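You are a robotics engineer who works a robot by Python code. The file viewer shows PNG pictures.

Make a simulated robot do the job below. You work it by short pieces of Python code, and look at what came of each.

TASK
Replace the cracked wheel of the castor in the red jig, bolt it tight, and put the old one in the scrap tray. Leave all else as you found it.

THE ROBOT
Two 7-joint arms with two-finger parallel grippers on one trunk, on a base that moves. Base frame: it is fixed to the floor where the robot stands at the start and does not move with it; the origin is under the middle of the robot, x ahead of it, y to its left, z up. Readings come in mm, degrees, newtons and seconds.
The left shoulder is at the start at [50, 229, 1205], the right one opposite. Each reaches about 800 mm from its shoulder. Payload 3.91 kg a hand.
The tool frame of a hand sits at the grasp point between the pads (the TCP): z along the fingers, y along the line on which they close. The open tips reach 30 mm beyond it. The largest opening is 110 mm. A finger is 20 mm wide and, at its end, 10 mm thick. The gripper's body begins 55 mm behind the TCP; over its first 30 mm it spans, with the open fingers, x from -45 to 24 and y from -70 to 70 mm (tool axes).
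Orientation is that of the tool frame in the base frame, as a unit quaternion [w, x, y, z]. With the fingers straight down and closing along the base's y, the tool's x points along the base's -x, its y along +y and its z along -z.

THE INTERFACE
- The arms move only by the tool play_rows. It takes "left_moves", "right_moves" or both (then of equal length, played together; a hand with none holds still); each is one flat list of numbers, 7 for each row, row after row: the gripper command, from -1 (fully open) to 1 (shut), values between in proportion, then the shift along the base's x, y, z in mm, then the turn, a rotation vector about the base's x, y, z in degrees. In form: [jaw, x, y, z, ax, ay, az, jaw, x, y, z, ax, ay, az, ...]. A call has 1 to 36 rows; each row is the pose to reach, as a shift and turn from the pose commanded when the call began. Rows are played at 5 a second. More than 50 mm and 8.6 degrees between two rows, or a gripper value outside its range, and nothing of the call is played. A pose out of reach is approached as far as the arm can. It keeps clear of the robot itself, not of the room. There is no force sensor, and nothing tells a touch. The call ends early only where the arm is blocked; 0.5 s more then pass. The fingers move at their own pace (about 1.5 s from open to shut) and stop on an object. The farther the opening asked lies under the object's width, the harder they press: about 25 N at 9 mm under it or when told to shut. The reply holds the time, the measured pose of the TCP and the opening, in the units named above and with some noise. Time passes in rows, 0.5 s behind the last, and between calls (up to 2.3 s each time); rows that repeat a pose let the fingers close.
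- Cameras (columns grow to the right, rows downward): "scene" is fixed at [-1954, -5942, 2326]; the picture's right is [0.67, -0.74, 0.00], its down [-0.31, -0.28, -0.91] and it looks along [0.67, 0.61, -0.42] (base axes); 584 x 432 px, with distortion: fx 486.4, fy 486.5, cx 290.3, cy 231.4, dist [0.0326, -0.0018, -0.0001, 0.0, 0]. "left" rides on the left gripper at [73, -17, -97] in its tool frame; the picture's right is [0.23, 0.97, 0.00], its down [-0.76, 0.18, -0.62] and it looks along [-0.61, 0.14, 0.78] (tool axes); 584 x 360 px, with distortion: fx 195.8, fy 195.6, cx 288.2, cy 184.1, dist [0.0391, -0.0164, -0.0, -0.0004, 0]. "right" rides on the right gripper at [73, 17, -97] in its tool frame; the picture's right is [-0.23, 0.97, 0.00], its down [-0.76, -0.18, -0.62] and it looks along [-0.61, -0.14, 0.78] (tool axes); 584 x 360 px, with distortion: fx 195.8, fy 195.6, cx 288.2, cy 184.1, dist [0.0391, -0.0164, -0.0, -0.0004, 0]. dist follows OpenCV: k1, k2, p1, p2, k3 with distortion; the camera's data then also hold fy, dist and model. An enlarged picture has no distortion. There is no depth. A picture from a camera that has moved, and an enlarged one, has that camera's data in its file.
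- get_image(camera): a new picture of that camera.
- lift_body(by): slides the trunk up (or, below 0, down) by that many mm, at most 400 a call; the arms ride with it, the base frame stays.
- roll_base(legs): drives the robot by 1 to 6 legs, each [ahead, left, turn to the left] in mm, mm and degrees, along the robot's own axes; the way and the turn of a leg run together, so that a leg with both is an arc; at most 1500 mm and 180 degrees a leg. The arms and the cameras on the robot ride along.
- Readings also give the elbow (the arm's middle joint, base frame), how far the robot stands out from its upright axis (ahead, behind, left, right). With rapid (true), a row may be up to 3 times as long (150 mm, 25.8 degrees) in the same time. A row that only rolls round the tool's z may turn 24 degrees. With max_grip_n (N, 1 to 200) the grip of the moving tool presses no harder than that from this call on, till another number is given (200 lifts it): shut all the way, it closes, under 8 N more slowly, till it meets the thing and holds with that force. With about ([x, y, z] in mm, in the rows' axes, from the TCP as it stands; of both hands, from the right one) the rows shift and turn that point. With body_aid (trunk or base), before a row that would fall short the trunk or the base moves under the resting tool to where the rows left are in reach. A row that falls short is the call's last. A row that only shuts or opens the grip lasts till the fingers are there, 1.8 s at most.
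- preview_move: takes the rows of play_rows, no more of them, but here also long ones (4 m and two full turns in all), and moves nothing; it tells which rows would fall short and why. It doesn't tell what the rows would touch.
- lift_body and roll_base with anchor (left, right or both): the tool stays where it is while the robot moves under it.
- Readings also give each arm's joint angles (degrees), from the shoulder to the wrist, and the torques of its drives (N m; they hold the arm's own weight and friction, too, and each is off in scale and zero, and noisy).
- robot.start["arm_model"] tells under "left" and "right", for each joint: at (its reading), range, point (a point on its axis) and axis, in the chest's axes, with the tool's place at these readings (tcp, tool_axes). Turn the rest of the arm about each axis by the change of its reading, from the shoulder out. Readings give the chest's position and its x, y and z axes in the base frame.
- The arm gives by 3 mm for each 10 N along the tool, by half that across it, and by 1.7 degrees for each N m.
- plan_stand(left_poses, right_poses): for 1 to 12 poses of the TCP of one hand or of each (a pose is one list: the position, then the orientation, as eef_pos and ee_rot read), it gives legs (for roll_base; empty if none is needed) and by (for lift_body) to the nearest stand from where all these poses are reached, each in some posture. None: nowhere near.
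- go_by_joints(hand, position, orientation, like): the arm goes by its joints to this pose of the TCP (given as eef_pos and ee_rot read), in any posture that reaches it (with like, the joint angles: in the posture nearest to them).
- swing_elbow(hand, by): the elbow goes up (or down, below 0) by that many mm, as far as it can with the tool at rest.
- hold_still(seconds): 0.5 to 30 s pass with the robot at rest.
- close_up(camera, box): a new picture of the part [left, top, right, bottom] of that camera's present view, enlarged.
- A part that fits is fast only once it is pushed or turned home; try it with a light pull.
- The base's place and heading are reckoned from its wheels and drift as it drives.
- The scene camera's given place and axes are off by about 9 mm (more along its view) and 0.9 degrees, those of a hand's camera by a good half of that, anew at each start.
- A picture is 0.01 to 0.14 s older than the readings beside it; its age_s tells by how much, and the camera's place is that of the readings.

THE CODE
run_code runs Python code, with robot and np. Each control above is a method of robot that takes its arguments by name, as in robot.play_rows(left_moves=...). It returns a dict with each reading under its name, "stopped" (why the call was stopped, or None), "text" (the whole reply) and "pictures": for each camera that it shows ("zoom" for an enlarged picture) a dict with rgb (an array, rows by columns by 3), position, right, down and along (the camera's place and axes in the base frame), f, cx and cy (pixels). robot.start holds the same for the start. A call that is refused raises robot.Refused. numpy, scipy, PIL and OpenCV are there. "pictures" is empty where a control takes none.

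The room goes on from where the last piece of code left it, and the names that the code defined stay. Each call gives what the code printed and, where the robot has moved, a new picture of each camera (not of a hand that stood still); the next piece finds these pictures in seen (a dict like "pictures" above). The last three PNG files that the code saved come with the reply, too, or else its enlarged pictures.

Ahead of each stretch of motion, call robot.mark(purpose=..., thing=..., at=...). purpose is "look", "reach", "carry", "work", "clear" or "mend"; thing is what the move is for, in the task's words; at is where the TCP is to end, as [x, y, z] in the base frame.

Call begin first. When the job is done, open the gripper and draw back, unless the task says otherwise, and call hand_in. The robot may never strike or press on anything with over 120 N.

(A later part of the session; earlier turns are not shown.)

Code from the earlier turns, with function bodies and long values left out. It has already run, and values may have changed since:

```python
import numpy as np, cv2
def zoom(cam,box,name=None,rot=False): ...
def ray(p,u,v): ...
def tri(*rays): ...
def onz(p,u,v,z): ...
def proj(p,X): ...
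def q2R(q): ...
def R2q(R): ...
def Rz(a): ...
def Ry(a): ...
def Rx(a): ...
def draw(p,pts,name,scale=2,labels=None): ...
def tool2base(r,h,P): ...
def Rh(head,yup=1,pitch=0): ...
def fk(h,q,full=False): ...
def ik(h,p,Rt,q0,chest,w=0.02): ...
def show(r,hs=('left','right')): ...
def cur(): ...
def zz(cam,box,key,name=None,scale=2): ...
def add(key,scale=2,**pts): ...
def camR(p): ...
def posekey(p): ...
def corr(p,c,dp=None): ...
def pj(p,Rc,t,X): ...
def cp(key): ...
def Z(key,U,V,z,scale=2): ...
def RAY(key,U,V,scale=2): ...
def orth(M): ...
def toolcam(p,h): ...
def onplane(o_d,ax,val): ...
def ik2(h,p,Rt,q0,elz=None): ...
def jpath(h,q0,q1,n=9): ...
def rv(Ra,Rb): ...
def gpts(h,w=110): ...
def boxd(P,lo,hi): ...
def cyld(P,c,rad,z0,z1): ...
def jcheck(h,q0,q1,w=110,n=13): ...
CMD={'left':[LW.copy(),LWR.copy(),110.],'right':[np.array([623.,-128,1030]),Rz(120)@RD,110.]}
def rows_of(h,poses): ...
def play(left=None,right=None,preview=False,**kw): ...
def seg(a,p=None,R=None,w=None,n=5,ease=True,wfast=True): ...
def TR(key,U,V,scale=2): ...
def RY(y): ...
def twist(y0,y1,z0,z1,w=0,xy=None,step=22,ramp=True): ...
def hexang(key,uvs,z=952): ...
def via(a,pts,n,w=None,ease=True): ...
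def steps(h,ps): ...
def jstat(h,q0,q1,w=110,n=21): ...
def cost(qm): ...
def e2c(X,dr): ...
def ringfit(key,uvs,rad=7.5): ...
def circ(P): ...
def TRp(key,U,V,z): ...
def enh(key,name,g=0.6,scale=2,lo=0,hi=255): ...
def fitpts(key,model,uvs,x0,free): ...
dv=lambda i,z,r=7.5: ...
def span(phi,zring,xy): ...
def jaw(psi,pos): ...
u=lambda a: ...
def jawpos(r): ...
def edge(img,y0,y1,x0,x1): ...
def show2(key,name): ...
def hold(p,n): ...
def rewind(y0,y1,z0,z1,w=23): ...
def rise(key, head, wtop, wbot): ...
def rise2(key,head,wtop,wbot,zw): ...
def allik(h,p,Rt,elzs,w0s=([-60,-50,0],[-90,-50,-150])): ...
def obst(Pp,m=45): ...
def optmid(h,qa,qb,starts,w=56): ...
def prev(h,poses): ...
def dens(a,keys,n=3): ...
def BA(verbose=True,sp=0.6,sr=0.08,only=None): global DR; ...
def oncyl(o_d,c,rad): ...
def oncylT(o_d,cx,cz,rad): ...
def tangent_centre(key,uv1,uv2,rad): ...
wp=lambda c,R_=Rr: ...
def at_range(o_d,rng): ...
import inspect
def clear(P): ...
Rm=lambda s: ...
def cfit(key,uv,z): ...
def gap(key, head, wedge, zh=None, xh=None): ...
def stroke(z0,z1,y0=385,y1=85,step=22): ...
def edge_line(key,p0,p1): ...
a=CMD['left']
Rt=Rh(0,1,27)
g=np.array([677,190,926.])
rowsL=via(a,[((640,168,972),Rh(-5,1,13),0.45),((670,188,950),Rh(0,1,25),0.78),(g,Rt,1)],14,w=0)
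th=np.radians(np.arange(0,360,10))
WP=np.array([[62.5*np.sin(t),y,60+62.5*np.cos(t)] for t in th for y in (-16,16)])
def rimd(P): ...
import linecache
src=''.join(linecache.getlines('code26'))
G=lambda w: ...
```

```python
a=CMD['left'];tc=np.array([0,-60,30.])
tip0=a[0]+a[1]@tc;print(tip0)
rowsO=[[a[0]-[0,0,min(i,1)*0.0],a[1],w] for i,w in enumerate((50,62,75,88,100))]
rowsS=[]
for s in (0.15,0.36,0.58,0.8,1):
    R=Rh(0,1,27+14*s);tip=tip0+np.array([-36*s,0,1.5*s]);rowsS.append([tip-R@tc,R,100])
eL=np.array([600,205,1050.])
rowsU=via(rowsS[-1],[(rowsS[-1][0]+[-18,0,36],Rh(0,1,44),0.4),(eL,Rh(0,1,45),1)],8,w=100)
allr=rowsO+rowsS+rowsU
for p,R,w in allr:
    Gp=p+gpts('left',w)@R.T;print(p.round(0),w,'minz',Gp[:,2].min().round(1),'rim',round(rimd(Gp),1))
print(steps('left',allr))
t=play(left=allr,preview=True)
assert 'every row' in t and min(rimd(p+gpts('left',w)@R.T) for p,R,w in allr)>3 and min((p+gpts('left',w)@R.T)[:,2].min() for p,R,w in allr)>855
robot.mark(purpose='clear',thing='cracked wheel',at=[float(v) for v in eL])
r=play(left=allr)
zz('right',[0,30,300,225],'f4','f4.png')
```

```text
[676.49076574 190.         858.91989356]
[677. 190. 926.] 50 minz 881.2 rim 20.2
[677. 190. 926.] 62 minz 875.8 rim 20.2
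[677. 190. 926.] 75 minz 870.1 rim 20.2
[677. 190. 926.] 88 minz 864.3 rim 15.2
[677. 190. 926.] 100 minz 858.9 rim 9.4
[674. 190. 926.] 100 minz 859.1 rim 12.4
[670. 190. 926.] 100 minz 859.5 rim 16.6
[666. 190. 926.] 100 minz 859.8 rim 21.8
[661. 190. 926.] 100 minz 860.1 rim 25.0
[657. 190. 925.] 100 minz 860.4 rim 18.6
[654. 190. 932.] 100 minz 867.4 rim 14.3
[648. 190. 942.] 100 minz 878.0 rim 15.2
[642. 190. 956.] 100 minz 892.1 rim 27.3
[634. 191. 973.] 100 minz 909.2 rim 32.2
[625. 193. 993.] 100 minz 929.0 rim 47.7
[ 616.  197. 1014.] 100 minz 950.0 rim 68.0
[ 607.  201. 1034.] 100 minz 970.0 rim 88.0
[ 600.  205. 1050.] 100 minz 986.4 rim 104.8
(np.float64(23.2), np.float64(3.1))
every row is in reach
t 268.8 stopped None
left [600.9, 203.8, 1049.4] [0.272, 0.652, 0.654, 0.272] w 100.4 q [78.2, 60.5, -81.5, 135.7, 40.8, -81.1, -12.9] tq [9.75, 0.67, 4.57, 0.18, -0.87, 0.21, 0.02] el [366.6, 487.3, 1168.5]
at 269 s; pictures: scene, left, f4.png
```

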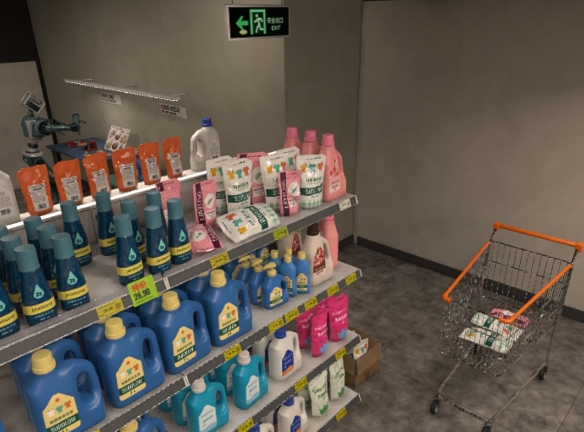

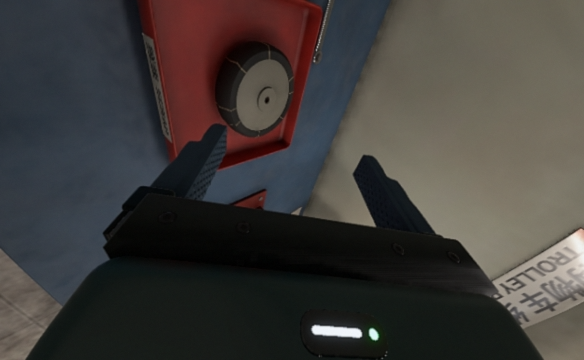

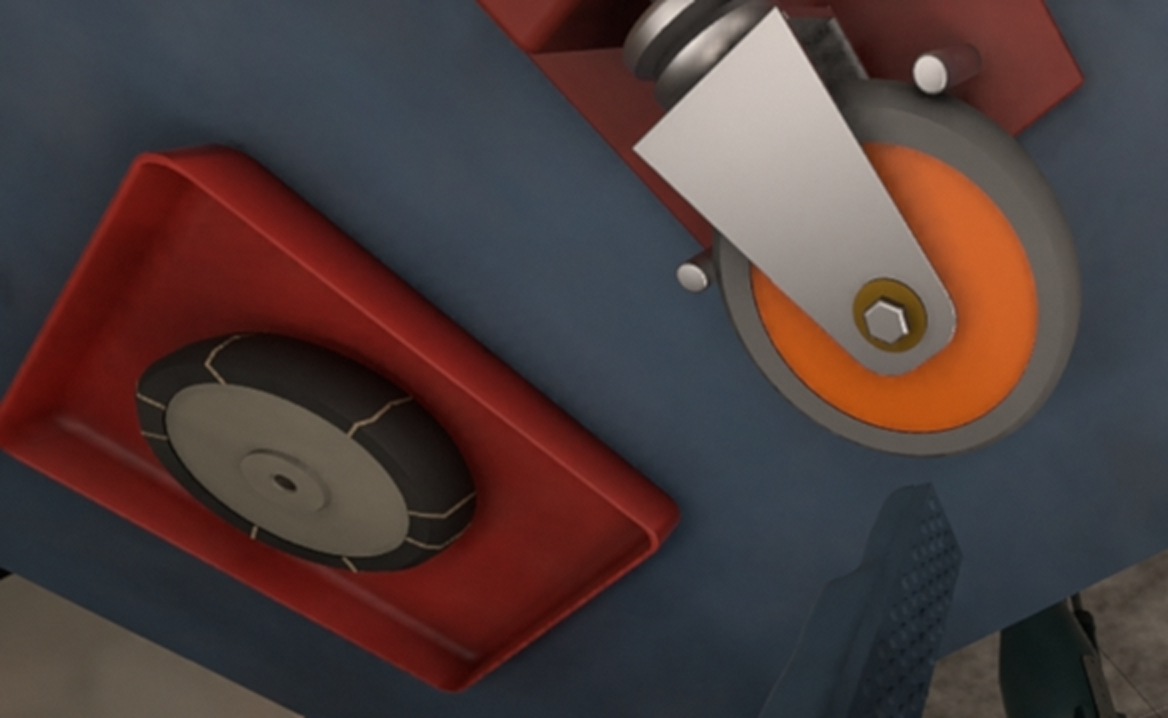

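```python
print([Z('f4',*v,882).round(0) for v in [(141,157),(655,543),(455,690)]],'old wheel hub',Z('f4',285,483,893).round(0))
zz('right',[205,90,260,135],'g0','g0.png')
zz('left',[120,0,400,220],'g1');enh('g1','g1.png',0.7)
zz('scene',[0,80,160,200],'g2','g2.png')
```

```text
[array([808.,  92., 882.]), array([594.,  84., 882.]), array([589., 290., 882.])] old wheel hub [713. 192. 893.]
at 269 s; pictures: g0.png, g1.png, g2.png
```

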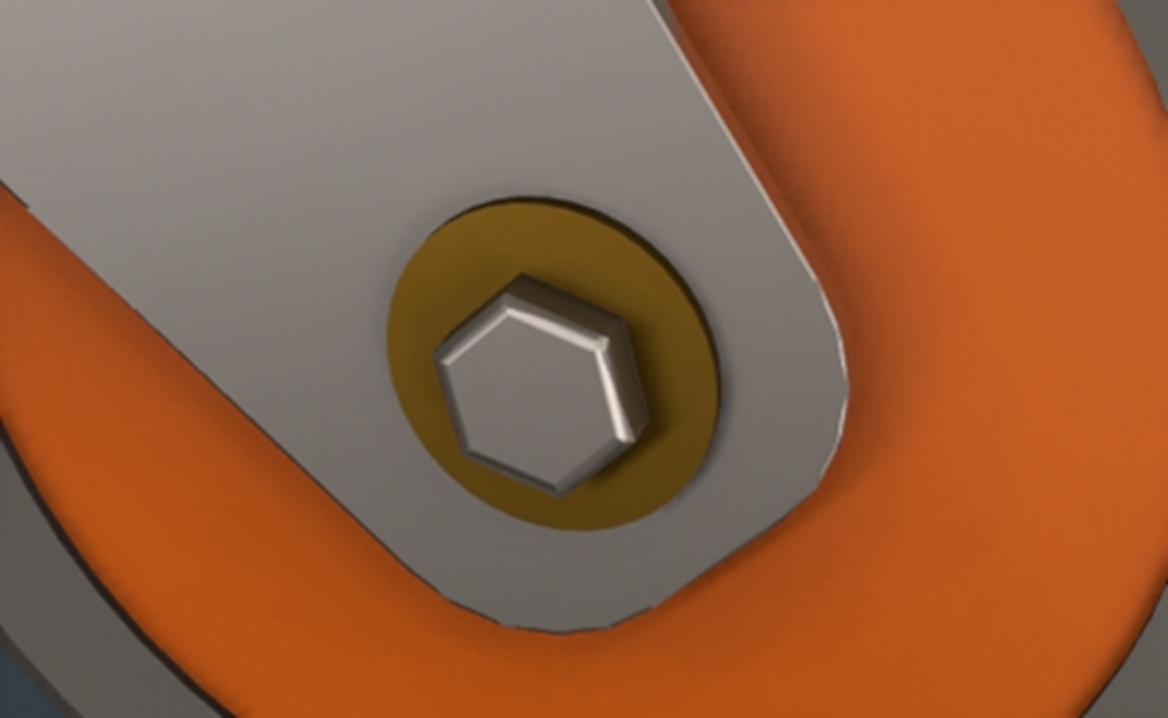

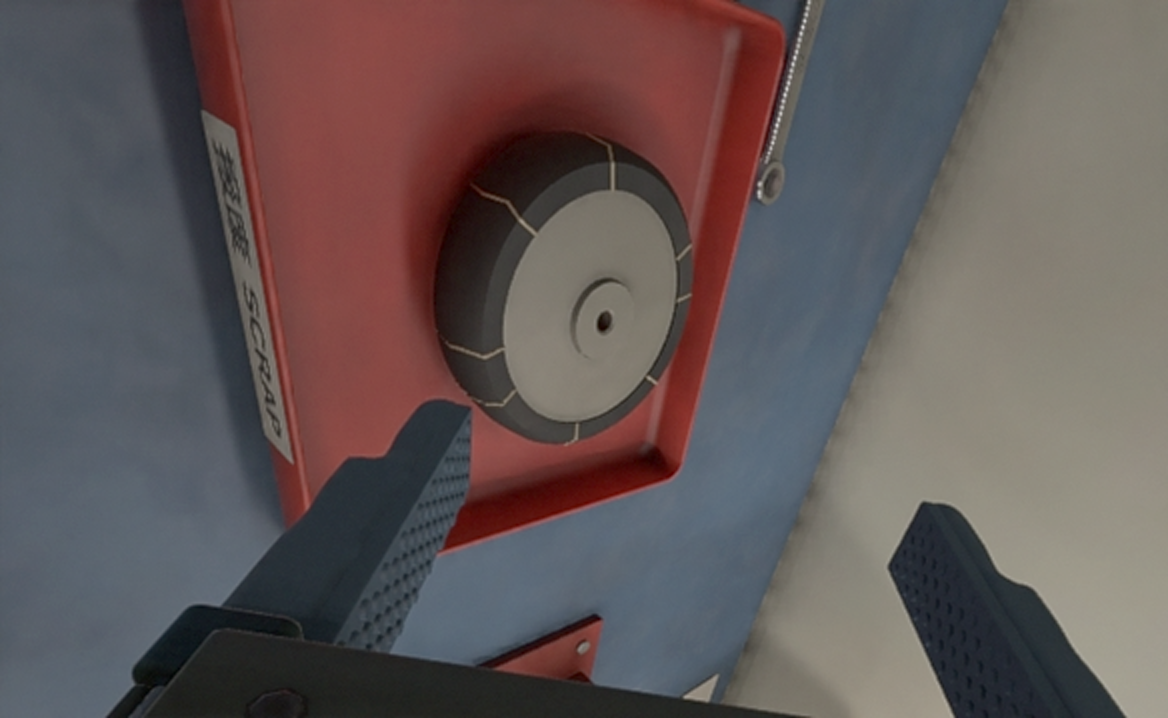

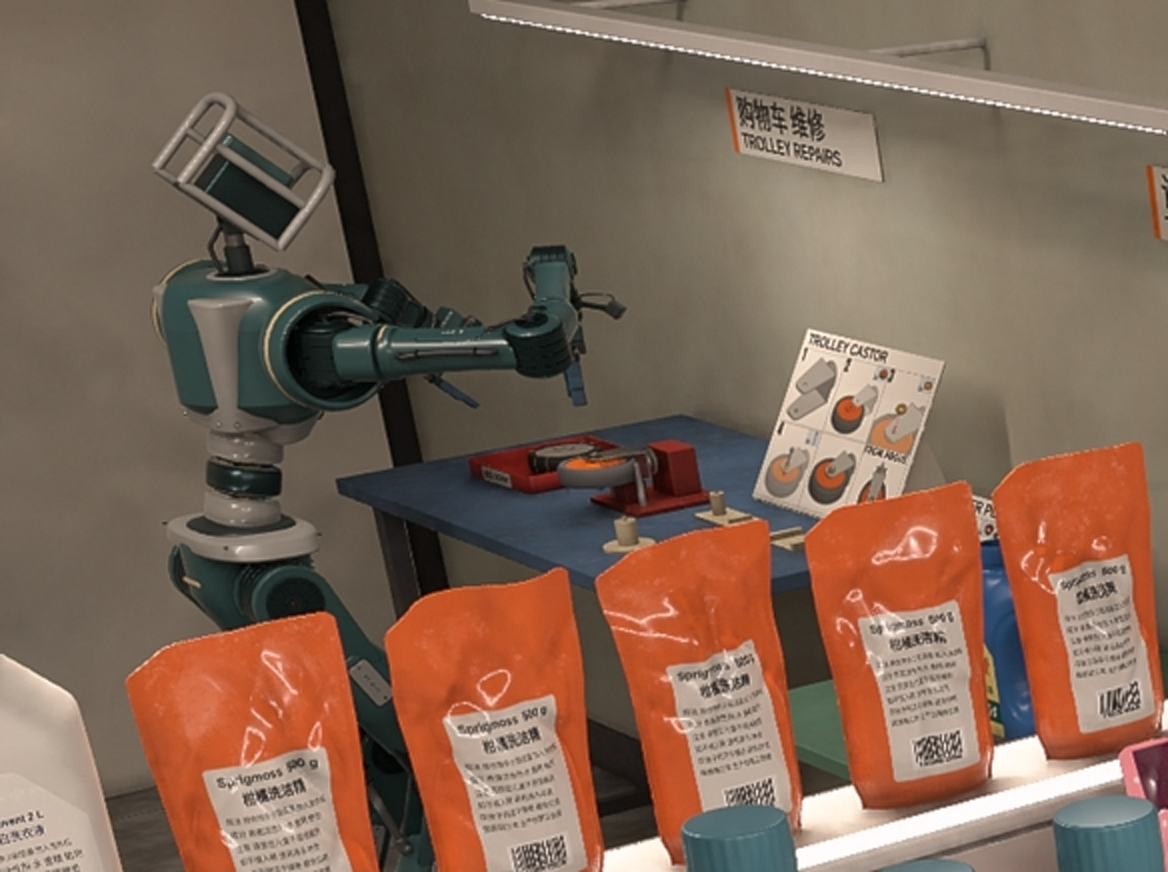

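Request:
hand_in()

```text
Handed in.
```

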